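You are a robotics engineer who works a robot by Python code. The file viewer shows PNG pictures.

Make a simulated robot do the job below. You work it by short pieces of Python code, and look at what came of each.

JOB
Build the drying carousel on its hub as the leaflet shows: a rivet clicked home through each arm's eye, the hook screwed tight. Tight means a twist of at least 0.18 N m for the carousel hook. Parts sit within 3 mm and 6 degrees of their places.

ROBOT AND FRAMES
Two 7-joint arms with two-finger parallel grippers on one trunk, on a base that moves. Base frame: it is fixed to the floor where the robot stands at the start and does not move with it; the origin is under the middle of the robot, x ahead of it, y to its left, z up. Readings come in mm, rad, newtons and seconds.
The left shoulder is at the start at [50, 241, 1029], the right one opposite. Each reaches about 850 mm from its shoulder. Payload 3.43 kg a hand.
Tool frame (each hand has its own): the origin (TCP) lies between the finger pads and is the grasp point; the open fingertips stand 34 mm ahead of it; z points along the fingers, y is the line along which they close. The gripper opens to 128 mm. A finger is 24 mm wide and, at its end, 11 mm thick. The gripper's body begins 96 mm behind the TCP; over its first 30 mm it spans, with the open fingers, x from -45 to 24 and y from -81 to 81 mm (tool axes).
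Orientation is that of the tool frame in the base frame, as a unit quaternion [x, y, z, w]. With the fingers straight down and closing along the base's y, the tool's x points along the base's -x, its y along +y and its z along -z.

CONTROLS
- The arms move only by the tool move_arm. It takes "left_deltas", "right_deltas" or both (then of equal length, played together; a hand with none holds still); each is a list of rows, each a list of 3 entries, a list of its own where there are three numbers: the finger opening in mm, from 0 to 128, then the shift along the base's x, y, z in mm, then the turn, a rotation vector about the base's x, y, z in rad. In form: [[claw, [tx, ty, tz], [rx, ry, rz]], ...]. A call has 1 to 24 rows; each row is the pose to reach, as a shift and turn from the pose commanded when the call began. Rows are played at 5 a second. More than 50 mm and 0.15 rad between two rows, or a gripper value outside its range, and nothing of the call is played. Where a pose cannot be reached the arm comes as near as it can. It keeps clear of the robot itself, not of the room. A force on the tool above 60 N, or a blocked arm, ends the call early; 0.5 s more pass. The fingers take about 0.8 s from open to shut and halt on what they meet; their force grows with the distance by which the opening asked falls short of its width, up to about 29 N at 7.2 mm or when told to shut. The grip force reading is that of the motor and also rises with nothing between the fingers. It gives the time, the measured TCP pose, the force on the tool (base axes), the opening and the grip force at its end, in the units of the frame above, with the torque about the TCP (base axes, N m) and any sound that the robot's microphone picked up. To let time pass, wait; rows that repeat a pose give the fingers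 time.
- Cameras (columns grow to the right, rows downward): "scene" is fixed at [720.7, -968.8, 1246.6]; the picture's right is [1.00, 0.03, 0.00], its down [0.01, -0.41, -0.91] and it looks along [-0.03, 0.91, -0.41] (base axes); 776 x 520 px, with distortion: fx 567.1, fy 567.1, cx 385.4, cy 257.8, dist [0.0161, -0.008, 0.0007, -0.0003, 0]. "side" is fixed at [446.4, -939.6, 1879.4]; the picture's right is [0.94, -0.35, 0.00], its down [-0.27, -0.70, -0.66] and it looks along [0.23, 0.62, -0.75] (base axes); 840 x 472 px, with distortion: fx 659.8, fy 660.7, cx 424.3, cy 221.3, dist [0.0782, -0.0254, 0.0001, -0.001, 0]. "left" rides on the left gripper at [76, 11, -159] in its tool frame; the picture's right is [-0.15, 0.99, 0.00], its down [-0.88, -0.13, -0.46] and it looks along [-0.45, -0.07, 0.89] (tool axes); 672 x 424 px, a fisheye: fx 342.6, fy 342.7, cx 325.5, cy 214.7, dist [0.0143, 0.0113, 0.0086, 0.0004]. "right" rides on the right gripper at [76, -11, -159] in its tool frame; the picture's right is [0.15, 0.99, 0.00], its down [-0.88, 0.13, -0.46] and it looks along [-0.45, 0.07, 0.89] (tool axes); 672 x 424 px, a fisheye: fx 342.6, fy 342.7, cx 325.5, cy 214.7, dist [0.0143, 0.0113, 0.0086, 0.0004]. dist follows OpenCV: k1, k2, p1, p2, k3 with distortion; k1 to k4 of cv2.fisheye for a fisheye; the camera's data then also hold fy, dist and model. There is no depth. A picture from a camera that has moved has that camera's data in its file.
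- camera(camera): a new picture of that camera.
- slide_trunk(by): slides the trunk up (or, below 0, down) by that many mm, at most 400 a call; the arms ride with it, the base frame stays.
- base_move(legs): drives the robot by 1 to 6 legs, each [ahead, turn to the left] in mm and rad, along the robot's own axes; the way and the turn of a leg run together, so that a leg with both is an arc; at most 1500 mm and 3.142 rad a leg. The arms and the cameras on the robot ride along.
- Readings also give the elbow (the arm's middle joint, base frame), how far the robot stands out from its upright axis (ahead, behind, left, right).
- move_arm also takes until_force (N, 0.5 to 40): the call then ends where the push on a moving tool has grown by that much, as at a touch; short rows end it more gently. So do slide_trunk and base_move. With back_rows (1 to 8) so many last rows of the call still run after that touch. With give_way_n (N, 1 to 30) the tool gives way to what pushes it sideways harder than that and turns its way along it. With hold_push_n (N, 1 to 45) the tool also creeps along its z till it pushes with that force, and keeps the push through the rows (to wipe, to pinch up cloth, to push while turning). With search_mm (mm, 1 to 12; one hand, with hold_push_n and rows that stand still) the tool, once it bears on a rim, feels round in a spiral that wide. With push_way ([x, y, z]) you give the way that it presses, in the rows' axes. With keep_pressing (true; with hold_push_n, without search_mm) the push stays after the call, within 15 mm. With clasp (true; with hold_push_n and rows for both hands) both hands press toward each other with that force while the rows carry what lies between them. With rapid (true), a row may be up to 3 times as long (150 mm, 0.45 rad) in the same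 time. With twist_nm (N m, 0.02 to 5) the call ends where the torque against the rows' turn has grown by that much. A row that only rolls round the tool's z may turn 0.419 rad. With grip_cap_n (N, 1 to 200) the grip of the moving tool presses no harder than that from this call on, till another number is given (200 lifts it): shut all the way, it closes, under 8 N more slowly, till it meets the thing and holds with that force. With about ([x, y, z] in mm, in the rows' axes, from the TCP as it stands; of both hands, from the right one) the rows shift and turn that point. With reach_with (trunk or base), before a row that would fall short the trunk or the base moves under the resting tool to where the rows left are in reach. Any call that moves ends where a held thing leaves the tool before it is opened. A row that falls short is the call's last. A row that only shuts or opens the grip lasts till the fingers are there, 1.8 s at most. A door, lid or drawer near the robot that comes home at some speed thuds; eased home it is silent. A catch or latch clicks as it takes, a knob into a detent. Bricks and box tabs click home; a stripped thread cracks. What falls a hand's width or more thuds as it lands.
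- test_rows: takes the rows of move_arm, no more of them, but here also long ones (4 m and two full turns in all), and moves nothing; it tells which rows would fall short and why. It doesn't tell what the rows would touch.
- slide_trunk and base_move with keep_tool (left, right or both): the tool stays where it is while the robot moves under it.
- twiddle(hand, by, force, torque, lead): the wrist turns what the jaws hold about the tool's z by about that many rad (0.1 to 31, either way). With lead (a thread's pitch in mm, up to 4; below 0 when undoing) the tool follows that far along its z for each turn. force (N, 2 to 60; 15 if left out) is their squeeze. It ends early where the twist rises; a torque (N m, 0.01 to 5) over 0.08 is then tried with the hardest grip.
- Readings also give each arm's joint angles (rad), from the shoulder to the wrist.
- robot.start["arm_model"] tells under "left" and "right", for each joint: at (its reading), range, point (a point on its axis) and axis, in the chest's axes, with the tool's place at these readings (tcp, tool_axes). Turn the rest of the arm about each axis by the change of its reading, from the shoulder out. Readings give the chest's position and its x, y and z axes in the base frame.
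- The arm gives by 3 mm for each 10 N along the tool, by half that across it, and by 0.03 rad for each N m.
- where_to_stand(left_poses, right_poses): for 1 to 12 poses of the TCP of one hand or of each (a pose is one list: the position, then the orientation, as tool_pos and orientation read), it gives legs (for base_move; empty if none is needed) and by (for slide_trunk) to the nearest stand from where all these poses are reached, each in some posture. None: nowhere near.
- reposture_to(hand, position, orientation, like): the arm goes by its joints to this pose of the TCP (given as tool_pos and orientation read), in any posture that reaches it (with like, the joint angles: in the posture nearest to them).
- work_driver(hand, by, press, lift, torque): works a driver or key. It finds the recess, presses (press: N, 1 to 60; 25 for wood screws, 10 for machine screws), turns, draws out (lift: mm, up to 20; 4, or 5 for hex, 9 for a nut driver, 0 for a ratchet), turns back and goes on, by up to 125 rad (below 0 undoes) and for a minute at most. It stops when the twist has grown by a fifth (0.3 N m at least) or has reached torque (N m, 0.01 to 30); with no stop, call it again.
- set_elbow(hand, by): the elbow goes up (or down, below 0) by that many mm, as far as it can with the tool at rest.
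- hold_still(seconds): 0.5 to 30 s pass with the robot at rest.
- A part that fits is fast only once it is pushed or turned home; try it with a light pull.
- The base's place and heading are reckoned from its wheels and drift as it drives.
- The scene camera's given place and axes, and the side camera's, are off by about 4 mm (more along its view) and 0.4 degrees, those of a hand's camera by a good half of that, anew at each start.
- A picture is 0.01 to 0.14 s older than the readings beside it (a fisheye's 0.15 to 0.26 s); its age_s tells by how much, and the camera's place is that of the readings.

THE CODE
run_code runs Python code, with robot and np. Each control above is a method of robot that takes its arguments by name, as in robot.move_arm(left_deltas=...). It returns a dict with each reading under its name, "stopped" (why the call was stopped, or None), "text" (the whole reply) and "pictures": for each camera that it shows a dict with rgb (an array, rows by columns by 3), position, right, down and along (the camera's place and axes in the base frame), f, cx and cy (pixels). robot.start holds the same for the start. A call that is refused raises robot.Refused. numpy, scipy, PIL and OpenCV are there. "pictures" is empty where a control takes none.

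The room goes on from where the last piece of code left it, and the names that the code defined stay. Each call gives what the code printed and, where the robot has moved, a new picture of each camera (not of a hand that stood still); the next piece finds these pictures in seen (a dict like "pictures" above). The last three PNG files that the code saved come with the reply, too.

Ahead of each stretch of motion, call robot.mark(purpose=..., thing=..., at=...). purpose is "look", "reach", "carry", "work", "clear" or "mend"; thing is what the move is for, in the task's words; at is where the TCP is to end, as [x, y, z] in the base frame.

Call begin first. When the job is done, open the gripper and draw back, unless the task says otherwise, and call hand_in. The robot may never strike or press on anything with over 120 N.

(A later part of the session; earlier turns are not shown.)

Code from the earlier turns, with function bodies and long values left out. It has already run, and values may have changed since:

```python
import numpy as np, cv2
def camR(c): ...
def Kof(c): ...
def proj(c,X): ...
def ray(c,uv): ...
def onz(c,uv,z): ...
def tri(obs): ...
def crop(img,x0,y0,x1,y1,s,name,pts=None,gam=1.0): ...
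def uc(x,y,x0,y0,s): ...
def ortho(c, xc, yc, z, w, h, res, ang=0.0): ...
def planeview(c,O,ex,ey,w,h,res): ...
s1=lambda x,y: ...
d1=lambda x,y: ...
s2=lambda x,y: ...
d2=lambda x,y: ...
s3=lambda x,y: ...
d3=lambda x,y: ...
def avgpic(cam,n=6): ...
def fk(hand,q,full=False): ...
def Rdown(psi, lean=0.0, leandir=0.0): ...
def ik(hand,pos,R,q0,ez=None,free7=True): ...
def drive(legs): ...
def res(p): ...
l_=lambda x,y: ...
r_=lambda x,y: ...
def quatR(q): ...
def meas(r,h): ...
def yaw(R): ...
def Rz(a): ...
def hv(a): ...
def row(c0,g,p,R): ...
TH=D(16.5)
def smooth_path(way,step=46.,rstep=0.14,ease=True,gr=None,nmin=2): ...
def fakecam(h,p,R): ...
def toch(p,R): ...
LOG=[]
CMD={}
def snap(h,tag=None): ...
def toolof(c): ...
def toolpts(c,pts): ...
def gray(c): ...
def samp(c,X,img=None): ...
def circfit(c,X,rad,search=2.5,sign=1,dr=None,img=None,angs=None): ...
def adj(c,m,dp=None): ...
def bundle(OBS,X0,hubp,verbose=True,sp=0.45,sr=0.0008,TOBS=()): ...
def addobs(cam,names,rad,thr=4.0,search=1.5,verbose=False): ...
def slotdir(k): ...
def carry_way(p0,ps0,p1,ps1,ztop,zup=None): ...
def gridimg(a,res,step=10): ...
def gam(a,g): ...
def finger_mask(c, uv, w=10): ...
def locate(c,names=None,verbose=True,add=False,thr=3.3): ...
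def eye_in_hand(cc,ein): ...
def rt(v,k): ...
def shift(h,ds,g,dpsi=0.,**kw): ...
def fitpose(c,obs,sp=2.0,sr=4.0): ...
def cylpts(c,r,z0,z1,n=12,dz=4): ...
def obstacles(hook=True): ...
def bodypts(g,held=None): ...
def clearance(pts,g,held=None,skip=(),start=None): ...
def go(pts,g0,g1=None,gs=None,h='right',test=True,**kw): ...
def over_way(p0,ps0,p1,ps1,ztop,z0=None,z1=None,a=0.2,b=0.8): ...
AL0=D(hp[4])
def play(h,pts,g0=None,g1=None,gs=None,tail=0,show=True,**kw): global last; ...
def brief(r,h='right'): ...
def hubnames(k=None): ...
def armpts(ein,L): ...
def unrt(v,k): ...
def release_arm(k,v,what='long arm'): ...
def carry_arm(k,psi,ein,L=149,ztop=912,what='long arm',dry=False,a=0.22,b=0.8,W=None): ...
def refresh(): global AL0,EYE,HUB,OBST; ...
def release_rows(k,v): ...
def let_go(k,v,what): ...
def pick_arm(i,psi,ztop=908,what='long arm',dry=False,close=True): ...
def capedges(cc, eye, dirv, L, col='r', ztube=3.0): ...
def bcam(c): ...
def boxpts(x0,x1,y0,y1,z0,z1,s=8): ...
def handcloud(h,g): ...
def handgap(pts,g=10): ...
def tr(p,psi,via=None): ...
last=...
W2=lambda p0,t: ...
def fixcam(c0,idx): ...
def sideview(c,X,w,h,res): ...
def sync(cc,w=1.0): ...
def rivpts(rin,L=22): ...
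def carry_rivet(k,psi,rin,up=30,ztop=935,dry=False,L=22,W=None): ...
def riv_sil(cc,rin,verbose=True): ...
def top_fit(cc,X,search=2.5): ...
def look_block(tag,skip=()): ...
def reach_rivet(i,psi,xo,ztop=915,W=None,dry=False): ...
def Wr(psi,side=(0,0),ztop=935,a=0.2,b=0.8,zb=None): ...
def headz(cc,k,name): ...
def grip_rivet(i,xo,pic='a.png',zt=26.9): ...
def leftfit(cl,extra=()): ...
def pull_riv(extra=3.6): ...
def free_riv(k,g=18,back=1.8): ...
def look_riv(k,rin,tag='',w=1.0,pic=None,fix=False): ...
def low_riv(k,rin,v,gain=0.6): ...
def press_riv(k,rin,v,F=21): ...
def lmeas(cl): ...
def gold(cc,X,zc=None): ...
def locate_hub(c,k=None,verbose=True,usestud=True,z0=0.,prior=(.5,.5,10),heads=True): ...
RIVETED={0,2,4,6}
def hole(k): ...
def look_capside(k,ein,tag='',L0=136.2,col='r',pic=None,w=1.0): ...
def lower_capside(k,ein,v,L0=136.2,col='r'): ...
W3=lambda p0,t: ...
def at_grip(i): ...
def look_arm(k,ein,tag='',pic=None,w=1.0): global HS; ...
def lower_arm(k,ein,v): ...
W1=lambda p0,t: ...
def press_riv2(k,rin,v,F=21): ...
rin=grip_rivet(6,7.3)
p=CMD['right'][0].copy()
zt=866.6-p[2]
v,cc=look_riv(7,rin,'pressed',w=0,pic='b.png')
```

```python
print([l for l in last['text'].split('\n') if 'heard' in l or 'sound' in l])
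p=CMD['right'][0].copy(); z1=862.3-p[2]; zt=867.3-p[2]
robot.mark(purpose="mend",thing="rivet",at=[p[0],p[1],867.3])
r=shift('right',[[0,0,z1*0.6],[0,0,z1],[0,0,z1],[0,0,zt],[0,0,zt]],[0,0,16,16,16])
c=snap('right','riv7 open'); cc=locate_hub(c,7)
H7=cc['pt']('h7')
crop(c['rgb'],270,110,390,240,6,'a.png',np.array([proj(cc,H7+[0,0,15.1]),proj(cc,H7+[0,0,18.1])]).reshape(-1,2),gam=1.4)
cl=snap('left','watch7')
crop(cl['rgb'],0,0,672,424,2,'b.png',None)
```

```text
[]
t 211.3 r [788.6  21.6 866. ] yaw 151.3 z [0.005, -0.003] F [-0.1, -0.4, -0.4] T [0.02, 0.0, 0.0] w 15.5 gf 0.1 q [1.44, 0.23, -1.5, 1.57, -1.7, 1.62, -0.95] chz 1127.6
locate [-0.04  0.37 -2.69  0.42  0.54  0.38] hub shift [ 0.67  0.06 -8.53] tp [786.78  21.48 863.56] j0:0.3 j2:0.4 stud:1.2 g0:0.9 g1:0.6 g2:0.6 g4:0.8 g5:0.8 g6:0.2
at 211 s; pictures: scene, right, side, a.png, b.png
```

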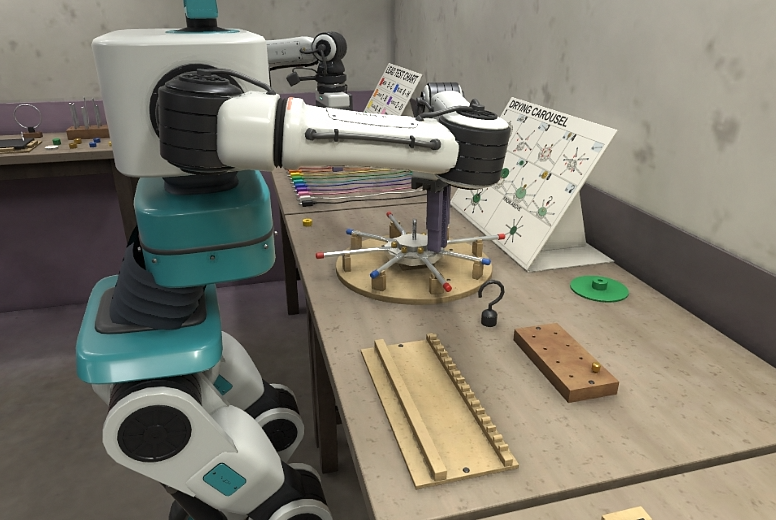

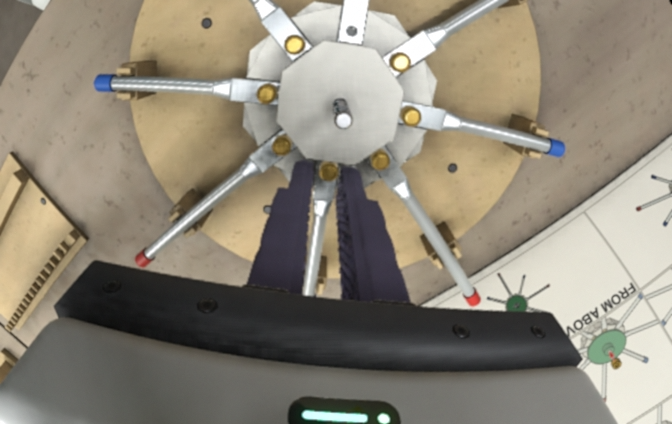

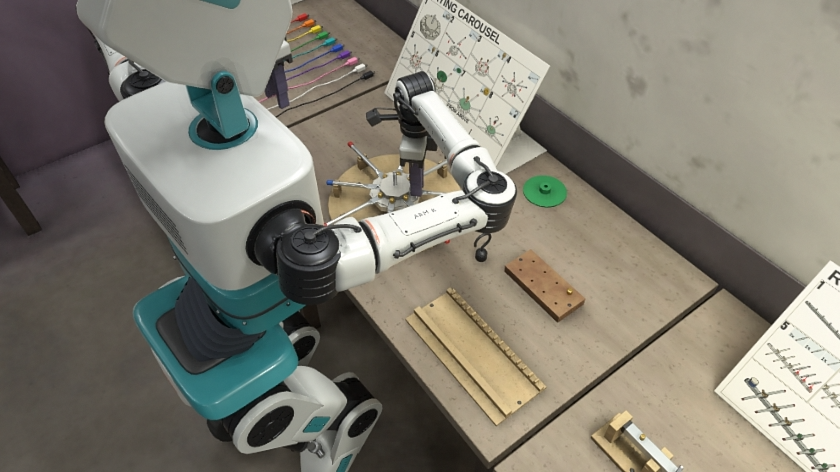

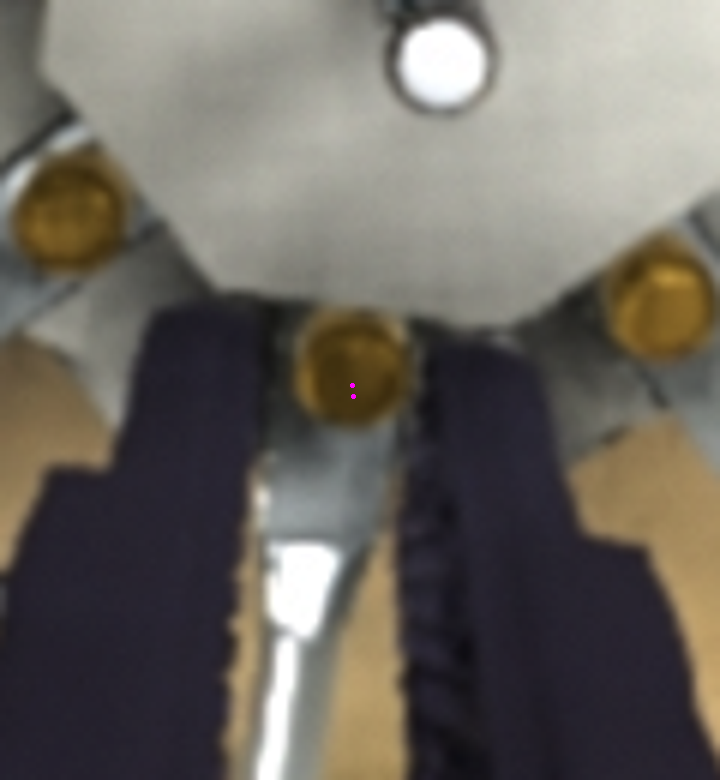

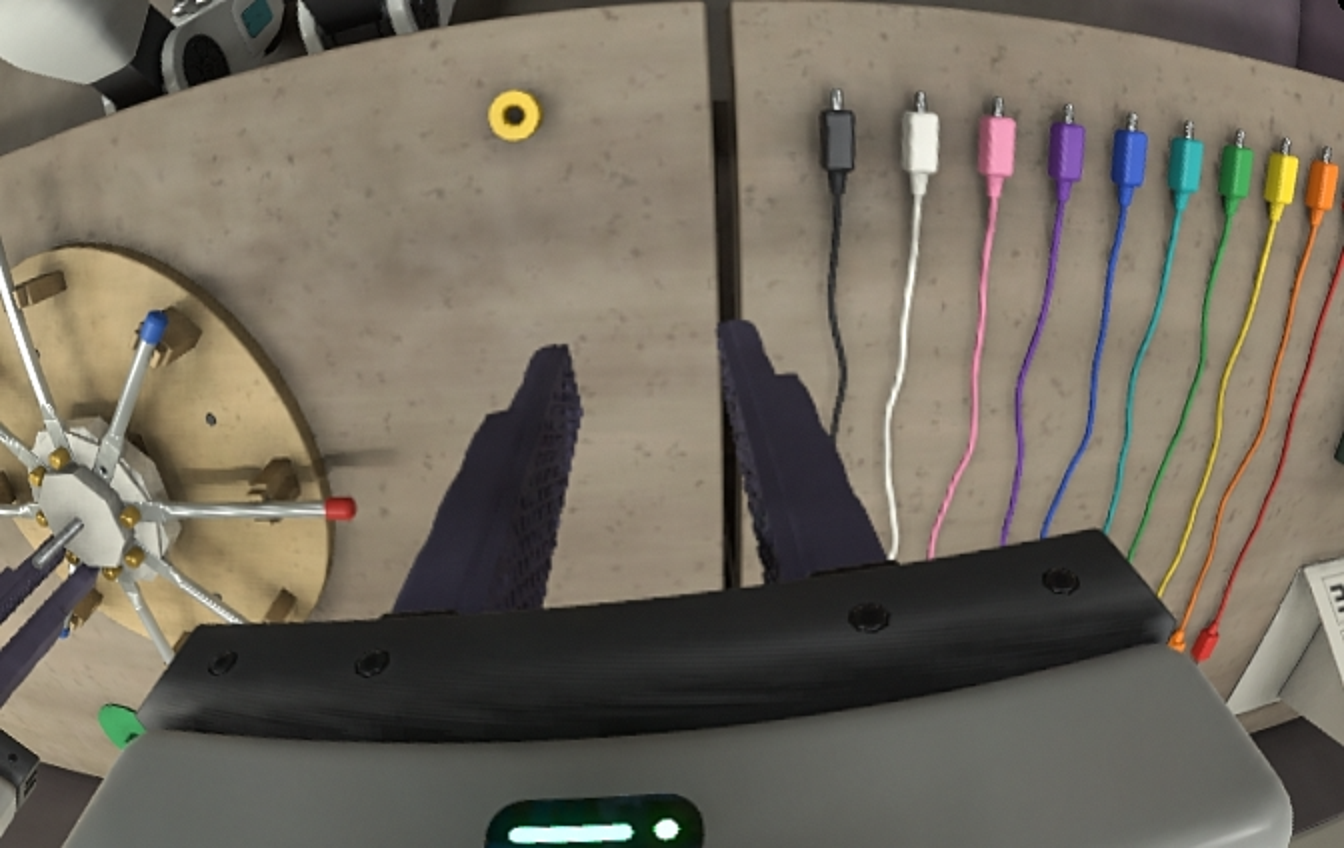

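```python
c=snap('right','riv7 open'); cc=locate_hub(c,7)
print(c.get('age_s'), last['right_tool_pos'])
pts_=[proj(cc,cc['pt']('h%d'%k)+[0,0,15.1]) for k in (0,1,5,6,7)]
crop(c['rgb'],255,80,425,200,7,'a.png',np.array(pts_).reshape(-1,2),gam=1.5)
for k in (0,1,2,4,5,6,7):
    E=cc['pt']('h%d'%k)+[0,0,15.1]
    C,s=top_fit(cc,E,1.5); print(k,rt(C-E,k),round(s,1))
```

```text
locate [-0.04  0.36 -2.75  0.42  0.54  0.34] hub shift [ 0.66  0.04 -7.92] tp [786.79  21.47 863.5 ] j0:0.3 j2:0.3 stud:1.2 g0:0.9 g1:0.6 g2:0.6 g4:0.8 g5:0.8 g6:0.2
0.195 [788.6, 21.6, 866.0]
0 [-1.06 -0.1   0.  ] 1.9
1 [-0.52  0.28  0.  ] 5.1
2 [-0.68  0.52  0.  ] 6.7
4 [-0.15  0.16  0.  ] 5.8
5 [-0.5  -0.46  0.  ] 3.0
6 [-0.57 -0.42  0.  ] 1.0
7 [-0.91 -2.39  0.  ] 0.7
at 211 s; pictures: a.png
```

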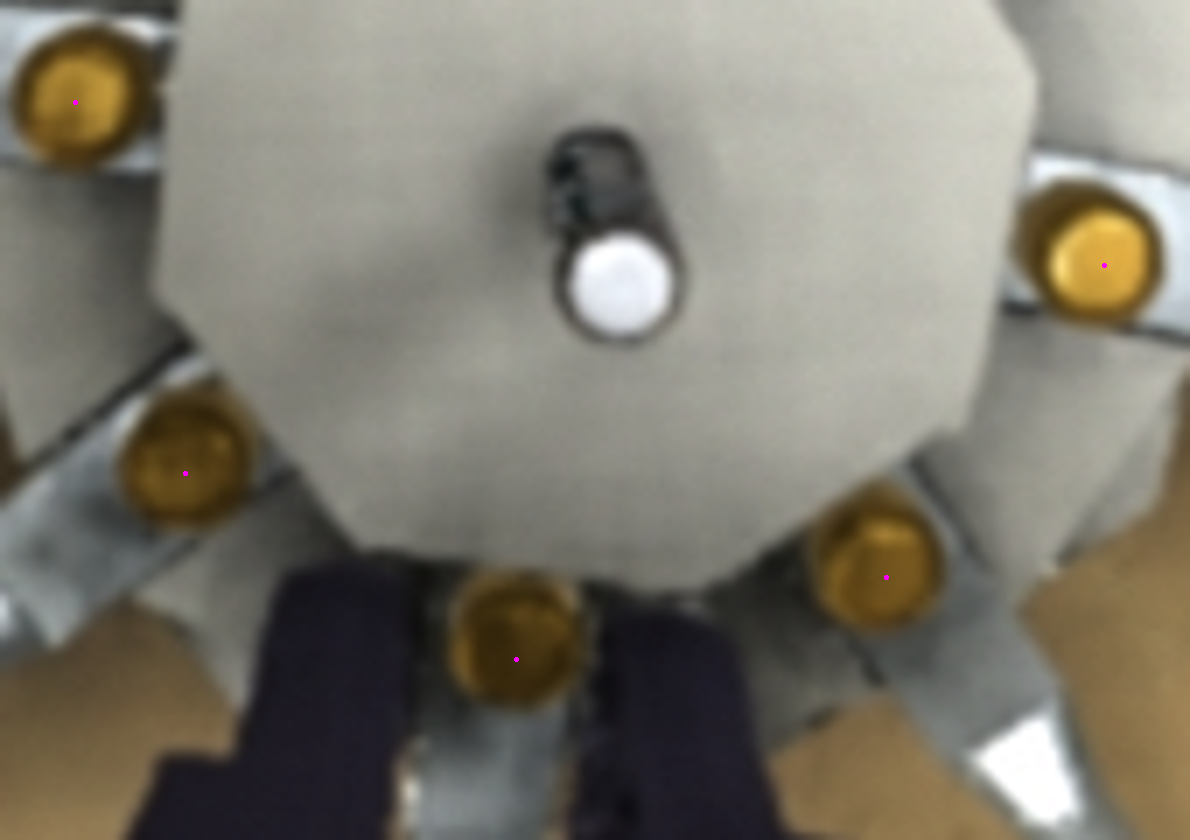

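```python
d=unrt(np.array([-0.5,0.6,0]),7)
robot.mark(purpose="work",thing="rivet",at=[787,22.5,863])
r=shift('right',[d+[0,0,-0.3],d+[0,0,-0.3]],[16,0])
print(r['right_opening'] if 'right_opening' in r else '')
v,cc=look_riv(7,rin,'regrip',w=0,pic='a.png')
r=shift('right',[[0,0,-z] for z in (3,6,8.5,11,13,14.5)],0,until_force=22)
v,cc=look_riv(7,rin,'pressed',w=0,pic='b.png')
```

```text
t 212.2 r [785.8  21.5 865.7] yaw 151.3 z [0.005, -0.003] F [0.1, -0.4, 0.0] T [0.04, -0.01, 0.04] w 9.5 gf 29.2 q [1.44, 0.23, -1.5, 1.57, -1.7, 1.62, -0.95] chz 1127.6

locate [-1.8   0.29  0.47  0.36  0.68 -0.11] hub shift [ 0.59  0.09 -6.15] tp [786.29  22.94 866.56] j0:0.3 j1:0.1 j2:0.3 stud:1.4 g0:0.9 g1:0.5 g2:0.6 g4:0.8 g5:0.8 g6:0.5
sil [-5.65  5.85] mid 0.10
tip over plate (radial,across,up) [-0.39 -0.16 -9.53]
t 213.7 r [787.2  22.5 861. ] yaw 151.3 z [0.006, -0.001] F [-0.5, -3.0, 19.7] T [-0.11, 0.21, 0.01] w 9.5 gf 29.3 q [1.43, 0.23, -1.5, 1.56, -1.71, 1.61, -0.96] chz 1128.6
   >> heard: snap
locate [-1.28  0.76 -0.89  0.52 -1.59  1.31] hub shift [ 2.21 -0.21  7.57] tp [787.02  23.24 861.81] j0:0.2 j1:0.2 j2:0.2 stud:3.1 g0:1.8 g1:0.6 g2:0.3 g4:0.8 g5:0.4 g6:0.5
sil [-6.5   4.95] mid -0.77
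tip over plate (radial,across,up) [ -1.49  -0.51 -14.27]
at 214 s; pictures: scene, right, side, a.png, b.png
```

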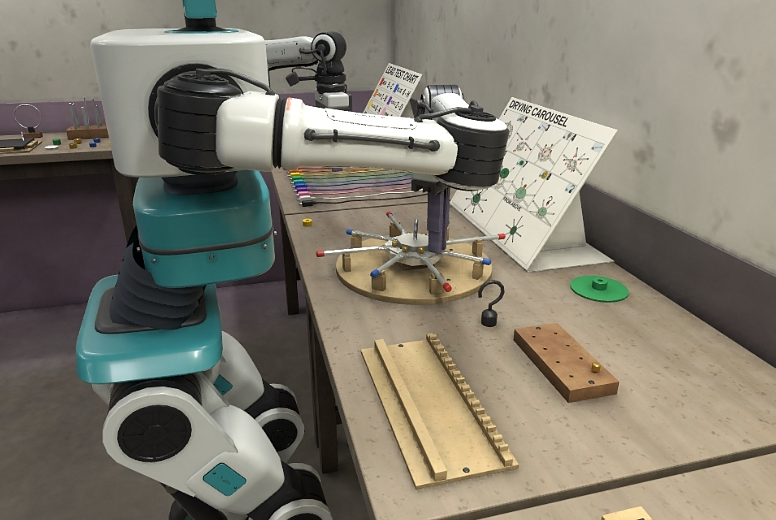

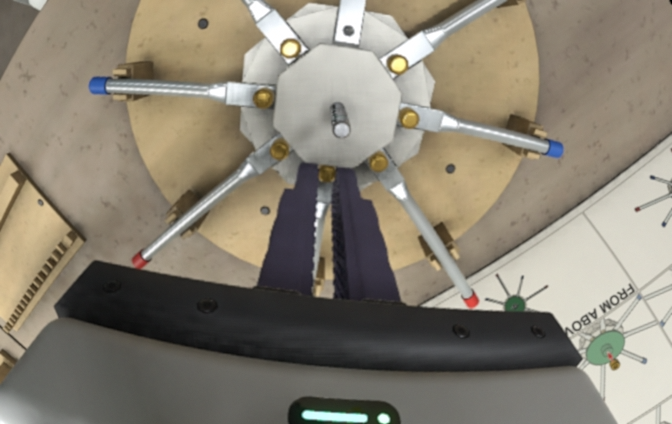

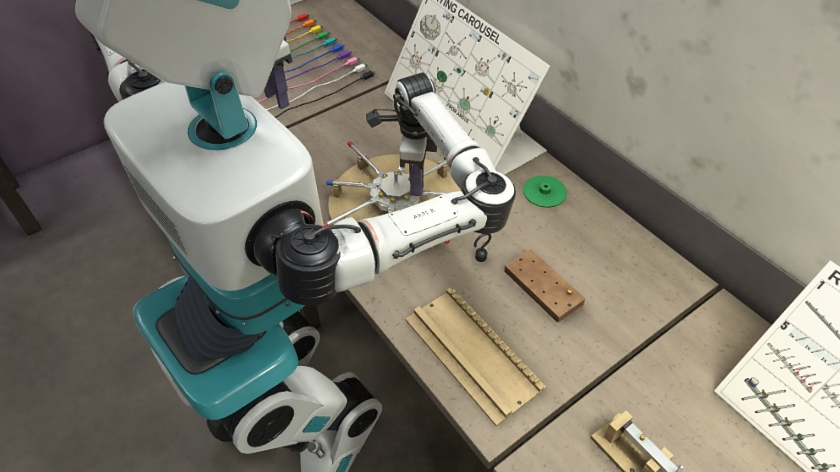

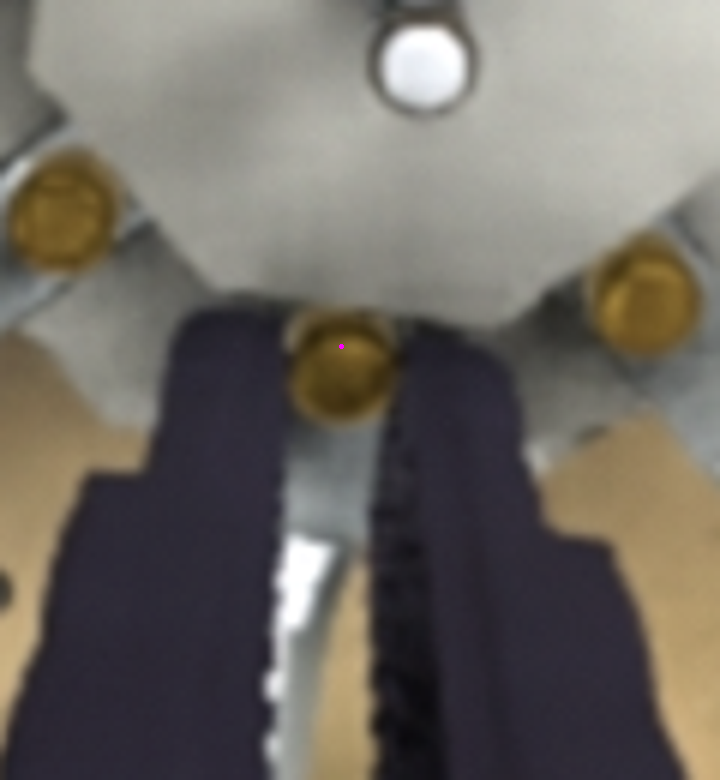

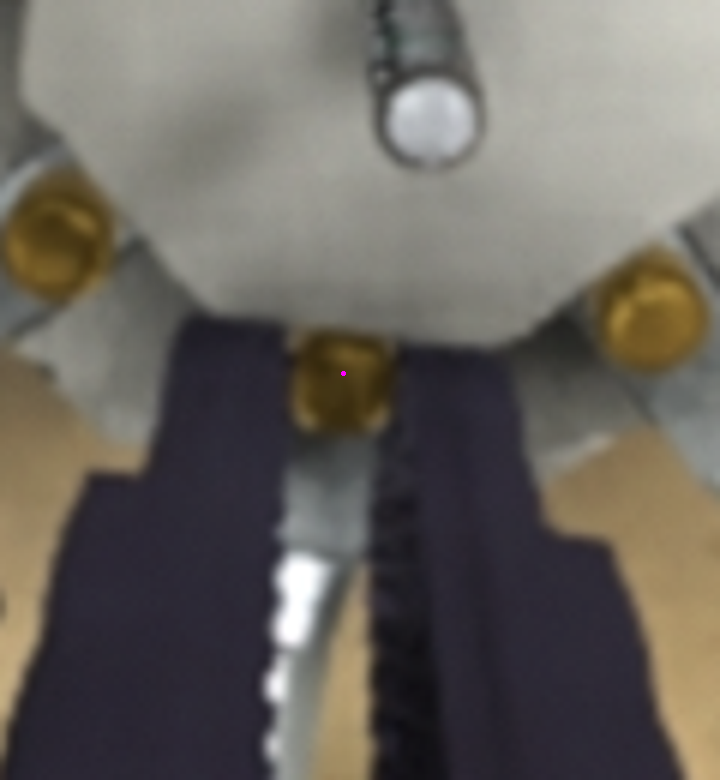

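```python
F=pull_riv(3.0)
v,cc=look_riv(7,rin,'pull',w=0)
print(F)
if F<-1.0 and v[2]<-8:
    free_riv(7,g=17); RIVETED.add(7)
    c=LOG[-1]; cc=locate_hub(c,7); HS=np.array(cc['hs'])
    crop(c['rgb'],230,10,440,210,4,'a.png',None,gam=1.2)
    for k in (3,):
        E=cc['pt']('h%d'%k)+[0,0,3.2]
        C,uv,s=circfit(cc,E,3.1,search=3); print(k,'eye-hole',rt(C-E,k),s)
    pts=reach_rivet(7,TH+np.pi/2,-7,ztop=922,dry=True)
    for t,p,q in pts: print(p.round(0),round(np.degrees(q),1))
```

```text
t 215.1 r [788.2  23.6 862.9] yaw 151.3 z [0.003, -0.005] F [-2.8, 1.1, -0.5] T [-0.02, 0.05, -0.02] w 9.5 gf 29.0 q [1.44, 0.23, -1.5, 1.57, -1.7, 1.62, -0.95] chz 1128.9
locate [ 0.55  0.74  0.56  1.81  0.37 -1.04] hub shift [ 0.21  0.63 -0.03] tp [786.14  23.35 864.25] j0:0.2 j1:0.1 j2:0.3 stud:3.8 g0:0.7 g1:0.7 g2:0.2 g4:0.4 g5:0.5 g6:0.9
sil [-6.55  5.55] mid -0.50
tip over plate (radial,across,up) [ -0.26  -0.45 -11.82]
-0.5
at 215 s; pictures: scene, side
```

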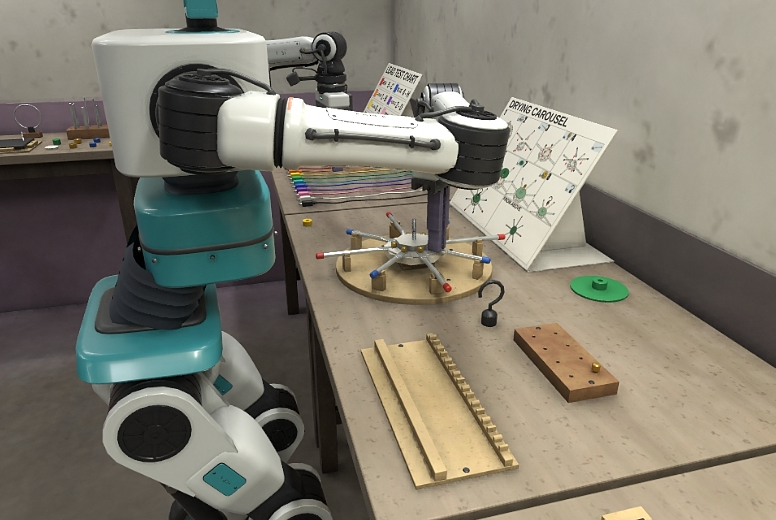

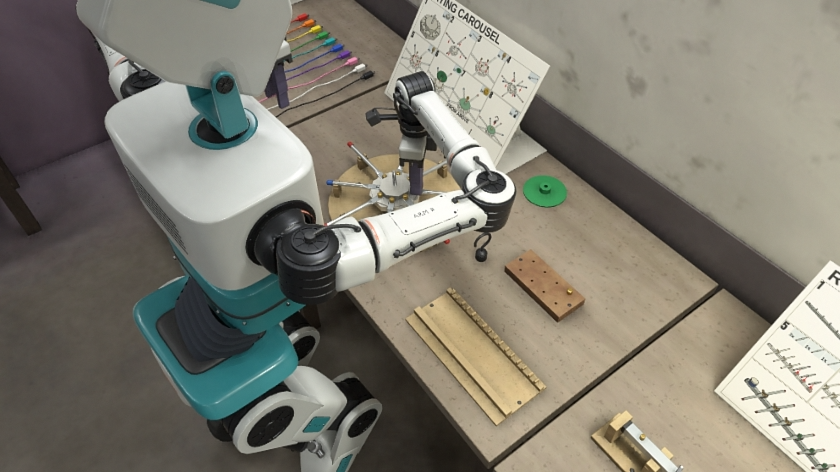

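```python
r=shift('right',[[0,0,1.8],[0,0,1.8]],0); F=r['right_wrist_force'][2]
v,cc=look_riv(7,rin,'pull',w=0)
print(F)
if F<-1.0 and v[2]<-8:
    free_riv(7,g=17,back=2.5); RIVETED.add(7)
    c=LOG[-1]; cc=locate_hub(c,7); HS=np.array(cc['hs'])
    crop(c['rgb'],230,10,440,210,4,'a.png',None,gam=1.2)
    for k in (3,):
        E=cc['pt']('h%d'%k)+[0,0,3.2]
        C,uv,s=circfit(cc,E,3.1,search=3); print(k,'eye-hole',rt(C-E,k),s)
    pts=reach_rivet(7,TH+np.pi/2,-7,ztop=922,dry=True)
    for t,p,q in pts: print(p.round(0),round(np.degrees(q),1))
```

```text
t 215.7 r [787.   22.7 866.2] yaw 151.3 z [0.001, -0.002] F [-2.4, 1.6, -0.6] T [0.08, 0.06, 0.02] w 9.5 gf 28.6 q [1.44, 0.23, -1.5, 1.57, -1.7, 1.62, -0.95] chz 1128.9
locate [ 0.5  -0.76 -0.96  1.39  0.39  0.18] hub shift [0.12 0.59 0.24] tp [786.17  23.31 864.48] j0:0.1 j1:0.2 j2:0.1 stud:3.9 g0:0.6 g1:0.5 g2:0.3 g4:0.4 g5:0.7 g6:0.8
sil [-6.5   5.55] mid -0.47
tip over plate (radial,across,up) [ -0.18  -0.41 -11.58]
-0.6
at 216 s; pictures: scene, side
```

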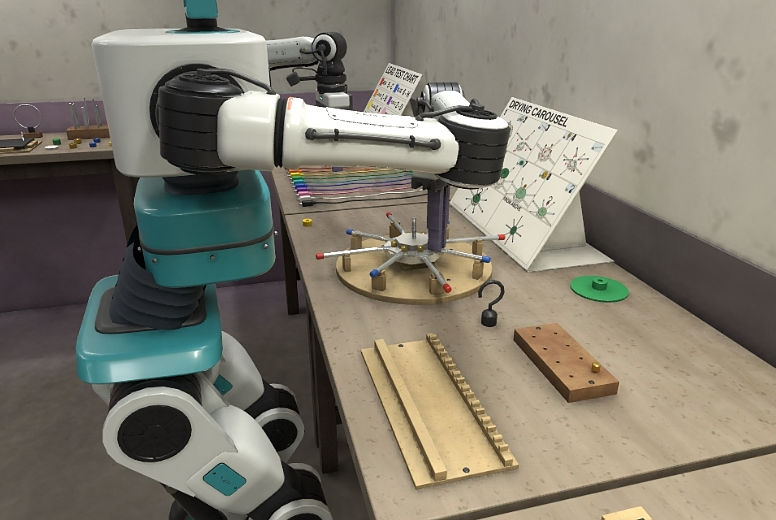

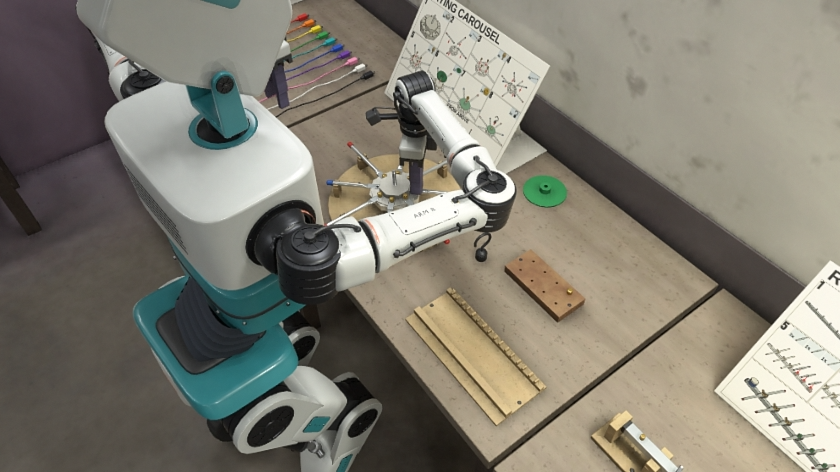

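```python
def caps(img):
    out={}
    a=img.astype(float)
    red=(a[...,0]-a[...,1]-45).clip(0); blue=(a[...,2]-a[...,0]-35).clip(0)
    for n,(x,y,m) in {'k4':(320,256,red),'k6':(447,288,red),'k0':(501,236,red),'k2':(390,215,red),'k5':(374,274,blue),'k3':(349,232,blue),'k7':(487,262,blue)}.items():
        w=m[y-9:y+10,x-8:x+9]; Y,X=np.mgrid[y-9:y+10,x-8:x+9]
        out[n]=(round((w*X).sum()/max(w.sum(),1),1),round((w*Y).sum()/max(w.sum(),1),1))
    return out
print(caps(seen['scene']['rgb']))
crop(seen['scene']['rgb'],300,190,520,310,5,'a.png',None)
crop(LOG[-1]['rgb'],230,10,440,210,4,'b.png',None,gam=1.2)
```

```text
{'k4': (np.float64(319.2), np.float64(255.3)), 'k6': (np.float64(447.1), np.float64(287.5)), 'k0': (np.float64(501.4), np.float64(236.3)), 'k2': (np.float64(387.9), np.float64(213.1)), 'k5': (np.float64(374.2), np.float64(272.2)), 'k3': (np.float64(348.9), np.float64(230.7)), 'k7': (np.float64(485.6), np.float64(258.3))}
at 216 s; pictures: a.png, b.png
```

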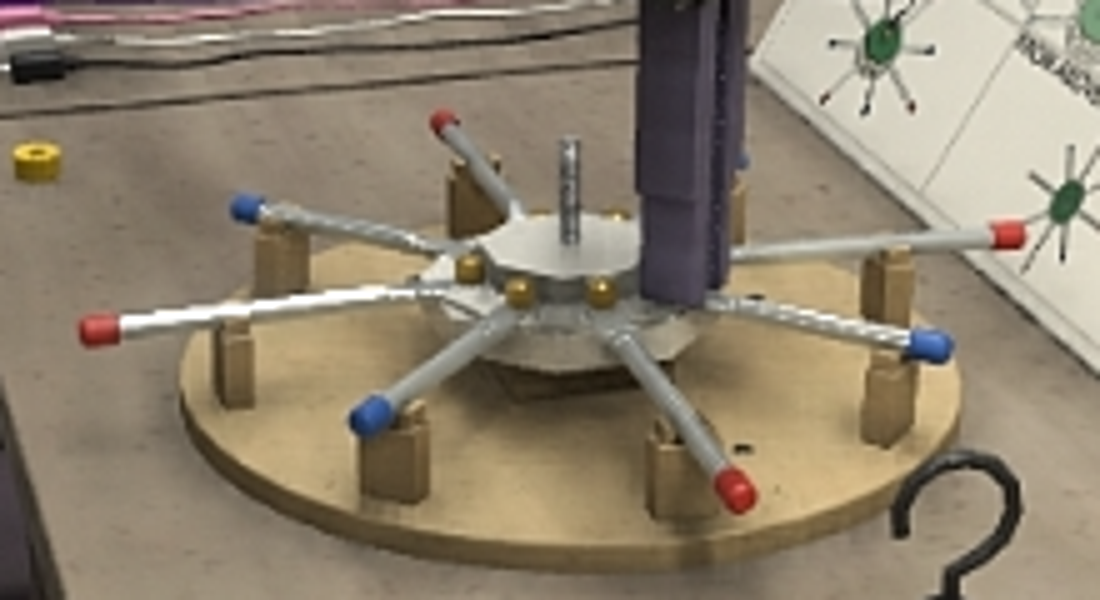

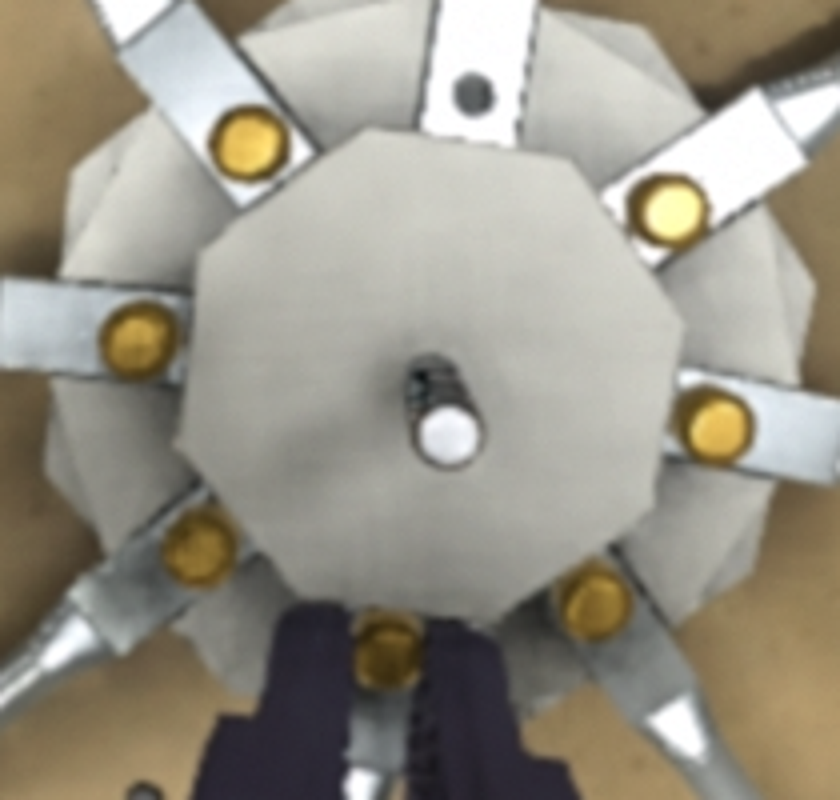

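```python
free_riv(7,g=17,back=2.2); RIVETED.add(7)
c=LOG[-1]; cc=locate_hub(c,7); HS=np.array(cc['hs'])
crop(c['rgb'],230,10,440,210,4,'a.png',None,gam=1.2)
for k in (3,):
    E=cc['pt']('h%d'%k)+[0,0,3.2]
    C,uv,s=circfit(cc,E,3.1,search=3); print(k,'eye-hole',rt(C-E,k),s)
print(caps(robot.camera(camera='scene')['pictures']['scene']['rgb']))
pts=reach_rivet(7,TH+np.pi/2,-7,ztop=922,dry=True)
for t,p,q in pts: print(p.round(0),round(np.degrees(q),1))
```

```text
t 218.0 r [787.8  22.6 890.8] yaw 151.4 z [-0.0, -0.002] F [0.4, -0.4, 0.7] T [0.01, 0.0, 0.01] w 16.6 gf 0.0 q [1.48, 0.23, -1.47, 1.57, -1.66, 1.66, -0.95] chz 1128.9
locate [ 0.57  1.52  1.35  0.68  0.33 -0.37] hub shift [ 0.67  0.01 -0.98] tp [786.98  22.99 892.34] j0:0.1 j2:0.3 stud:0.9 g0:0.5 g1:0.6 g2:0.6 g4:0.5 g5:0.8 g6:0.2
3 eye-hole [-0.35  0.06  0.  ] 6.931520560731436
{'k4': (np.float64(319.4), np.float64(254.8)), 'k6': (np.float64(447.2), np.float64(286.7)), 'k0': (np.float64(501.4), np.float64(235.7)), 'k2': (np.float64(388.0), np.float64(212.8)), 'k5': (np.float64(374.1), np.float64(273.3)), 'k3': (np.float64(349.1), np.float64(230.7)), 'k7': (np.float64(485.7), np.float64(260.7))}
12 {'stud': (38, 0), 'boss': (23, 0), 'hubrim': (33, 0), 'hook': (26, 4), 'block': (8, 11)}
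[797.   5. 905.] 149.6
[816. -29. 922.] 145.4
[838. -67. 922.] 139.9
[ 859. -105.  922.] 133.7
[ 881. -142.  922.] 127.3
[ 903. -180.  922.] 121.1
[ 924. -218.  922.] 115.5
[ 946. -256.  921.] 111.3
[ 966. -291.  906.] 108.4
[ 980. -316.  875.] 106.5
[ 981. -317.  857.] 106.5
[ 981. -317.  856.] 106.5
at 218 s; pictures: scene, right, side, a.png
```

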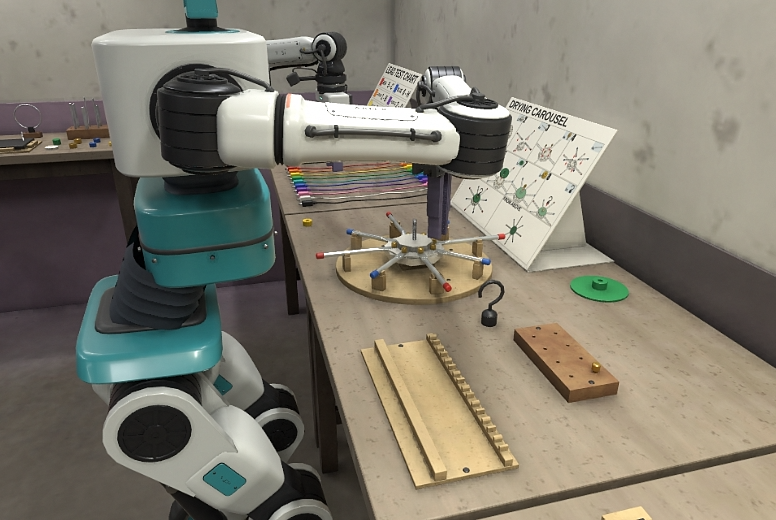

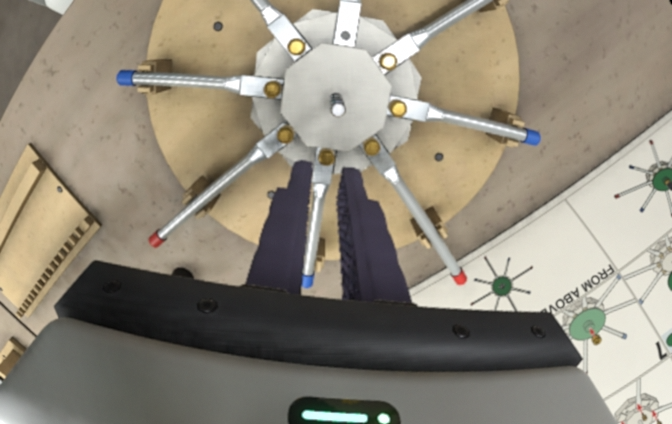

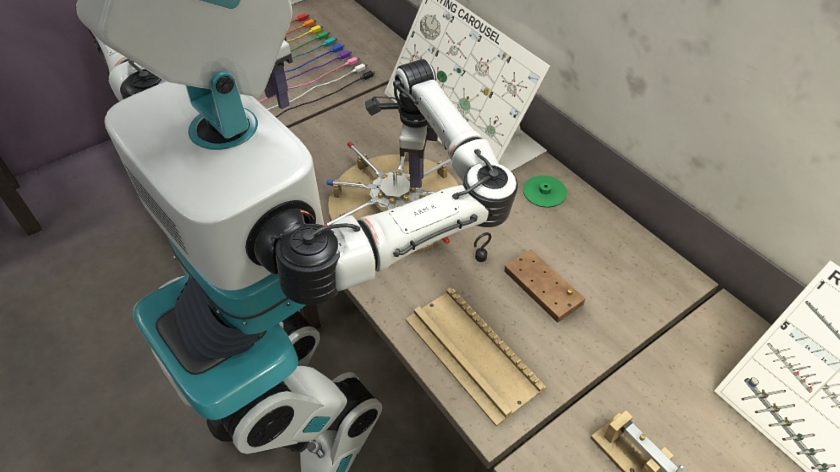

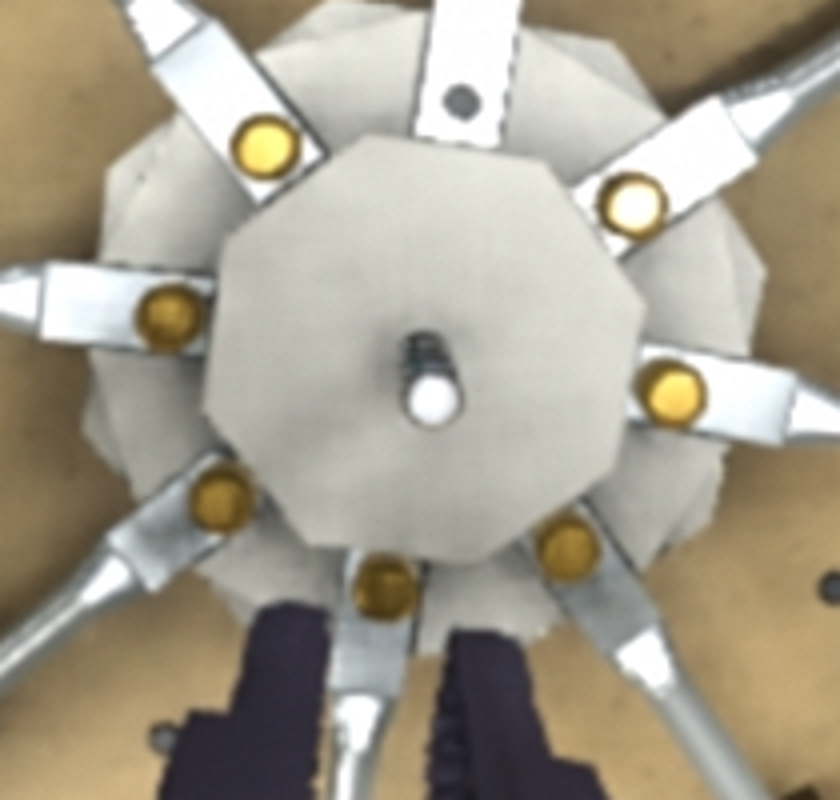

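```python
r=reach_rivet(7,TH+np.pi/2,-7,ztop=922)
rin=grip_rivet(7,-7,zt=28.2)
print(rin)
psi=AL0+np.radians(135)
pts=carry_rivet(3,psi,rin,up=27,L=14,W=Wr(psi,(-38,-12),ztop=931,b=0.82,zb=925),dry=True)
for t,p,q in pts: print(p.round(0),round(np.degrees(q),1))
```

```text
12 {'stud': (38, 0), 'boss': (23, 0), 'hubrim': (33, 0), 'hook': (26, 4), 'block': (8, 11)}
t 220.7 r [ 981.9 -316.6  854.9] yaw 106.5 z [0.001, 0.002] F [-0.1, 0.1, 0.0] T [0.02, -0.02, 0.03] w 19.5 gf 0.1 q [1.36, 1.03, -1.38, 1.45, -1.68, 1.56, -1.09] chz 1128.9
locate dp [-0.64 -0.86  0.18 -0.03  0.03 -0.  ] tp [ 981.7  -317.41  856.27] yaw 106.40 rt7:0.1
down [  0.     0.   -16.94]
t 222.5 r [ 980.8 -315.9  838.9] yaw 106.5 z [0.003, 0.0] F [0.9, 0.6, 0.3] T [0.0, 0.02, -0.01] w 9.6 gf 29.5 q [1.33, 1.02, -1.4, 1.45, -1.69, 1.52, -1.08] chz 1128.9
locate dp [0. 0. 0. 0. 0. 0.] tp [ 981.27 -315.51  837.71] yaw 106.48 
by map [-8.   -1.15 27.1 ] by top [-6.98  0.1  27.11] 7.0
[-6.98  0.   27.11]
16 {'stud': (16, 10), 'boss': (7, 11), 'hubrim': (11, 12), 'hook': (17, 4), 'block': (31, 0)}
[ 981. -316.  846.] 106.5
[ 981. -316.  864.] 106.5
[ 980. -315.  889.] 106.6
[ 960. -286.  917.] 109.9
[ 935. -251.  930.] 114.0
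[ 905. -217.  931.] 118.5
[ 872. -186.  931.] 123.1
[ 837. -157.  930.] 127.8
[ 802. -127.  930.] 132.4
[768. -97. 929.] 137.1
[739. -62. 927.] 141.6
[717. -22. 925.] 145.9
[708.  22. 921.] 149.0
[703.  65. 909.] 151.4
[702.  69. 890.] 151.5
[702.  69. 889.] 151.5
at 223 s; pictures: scene, right, side, a.png
```

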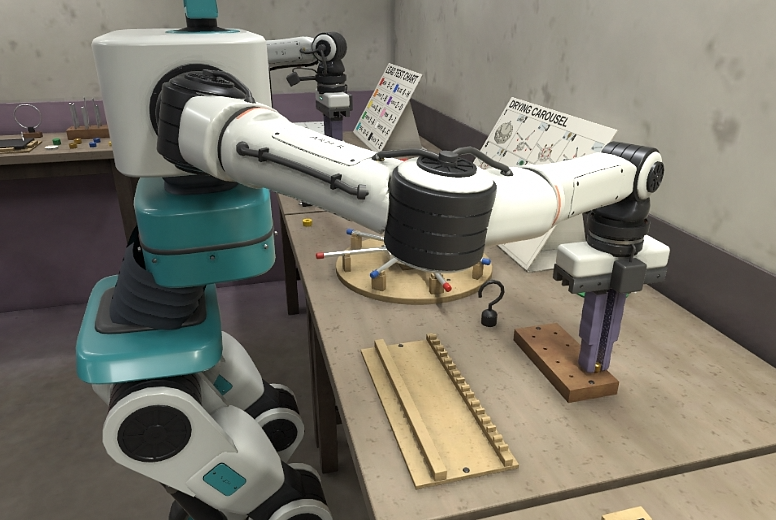

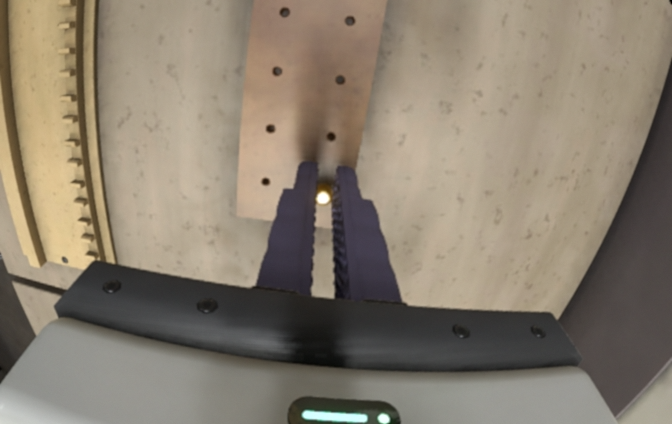

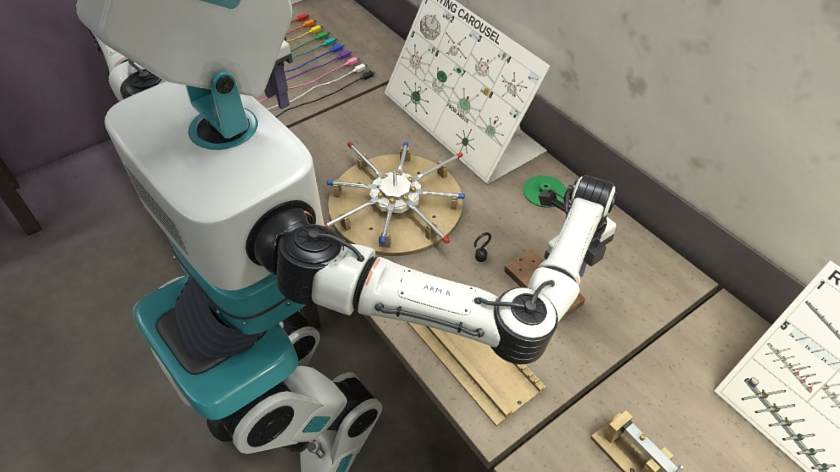

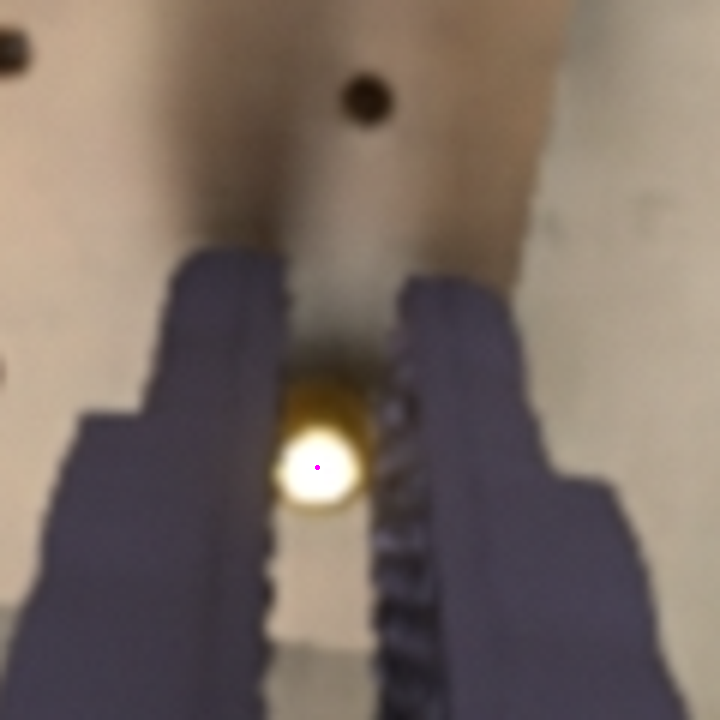

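```python
rin=np.array([-7.2,0,27.7])
r=carry_rivet(3,psi,rin,up=27,L=14,W=Wr(psi,(-38,-12),ztop=932,b=0.82,zb=925))
v,cc=look_riv(3,rin,'hover',w=0.6,fix=True); print(rin)
zr=0.5*(last['right_tool_pos'][2]+889.9)
v[2]=min(v[2],v[2]-(cc['tp'][2]-zr)*0.7); print(v)
crop(LOG[-1]['rgb'],270,110,390,240,6,'b.png',proj(cc,cc['pt']('h3')+[0,0,4.9]),gam=1.2)
v,cc=low_riv(3,rin,v)
```

```text
16 {'stud': (16, 10), 'boss': (7, 11), 'hubrim': (11, 12), 'hook': (18, 4), 'block': (30, 0)}
t 225.9 r [701.3  67.2 891.9] yaw 151.3 z [0.002, -0.007] F [-0.8, -0.4, -0.3] T [0.01, 0.0, -0.02] w 9.6 gf 29.1 q [1.49, 0.04, -1.49, 1.61, -1.64, 1.66, -0.71] chz 1126.7
locate [ 0.59 -0.99  4.47 -0.13  0.03  0.41] hub shift [ 0.55  0.09 -3.29] tp [700.66  67.32 896.34] j0:0.1 j2:0.2 j3:0.1 g5:0.1
sil [-6.55  6.8 ] mid 0.13
tip over plate (radial,across,up) [ 1.19  2.48 18.73]
[-6.87  0.   27.7 ]
[ 1.19  2.48 14.93]
locate [-0.72  0.51  0.13 -0.08  0.08  1.37] hub shift [ 0.54  0.08 -3.47] tp [702.05  69.47 880.25] j0:0.0 j2:0.3 j3:0.2 g5:0.2
sil [-7.    6.55] mid -0.22
tip over plate (radial,across,up) [ 0.96 -0.13  2.64]
at 227 s; pictures: scene, right, side, b.png, a.png
```

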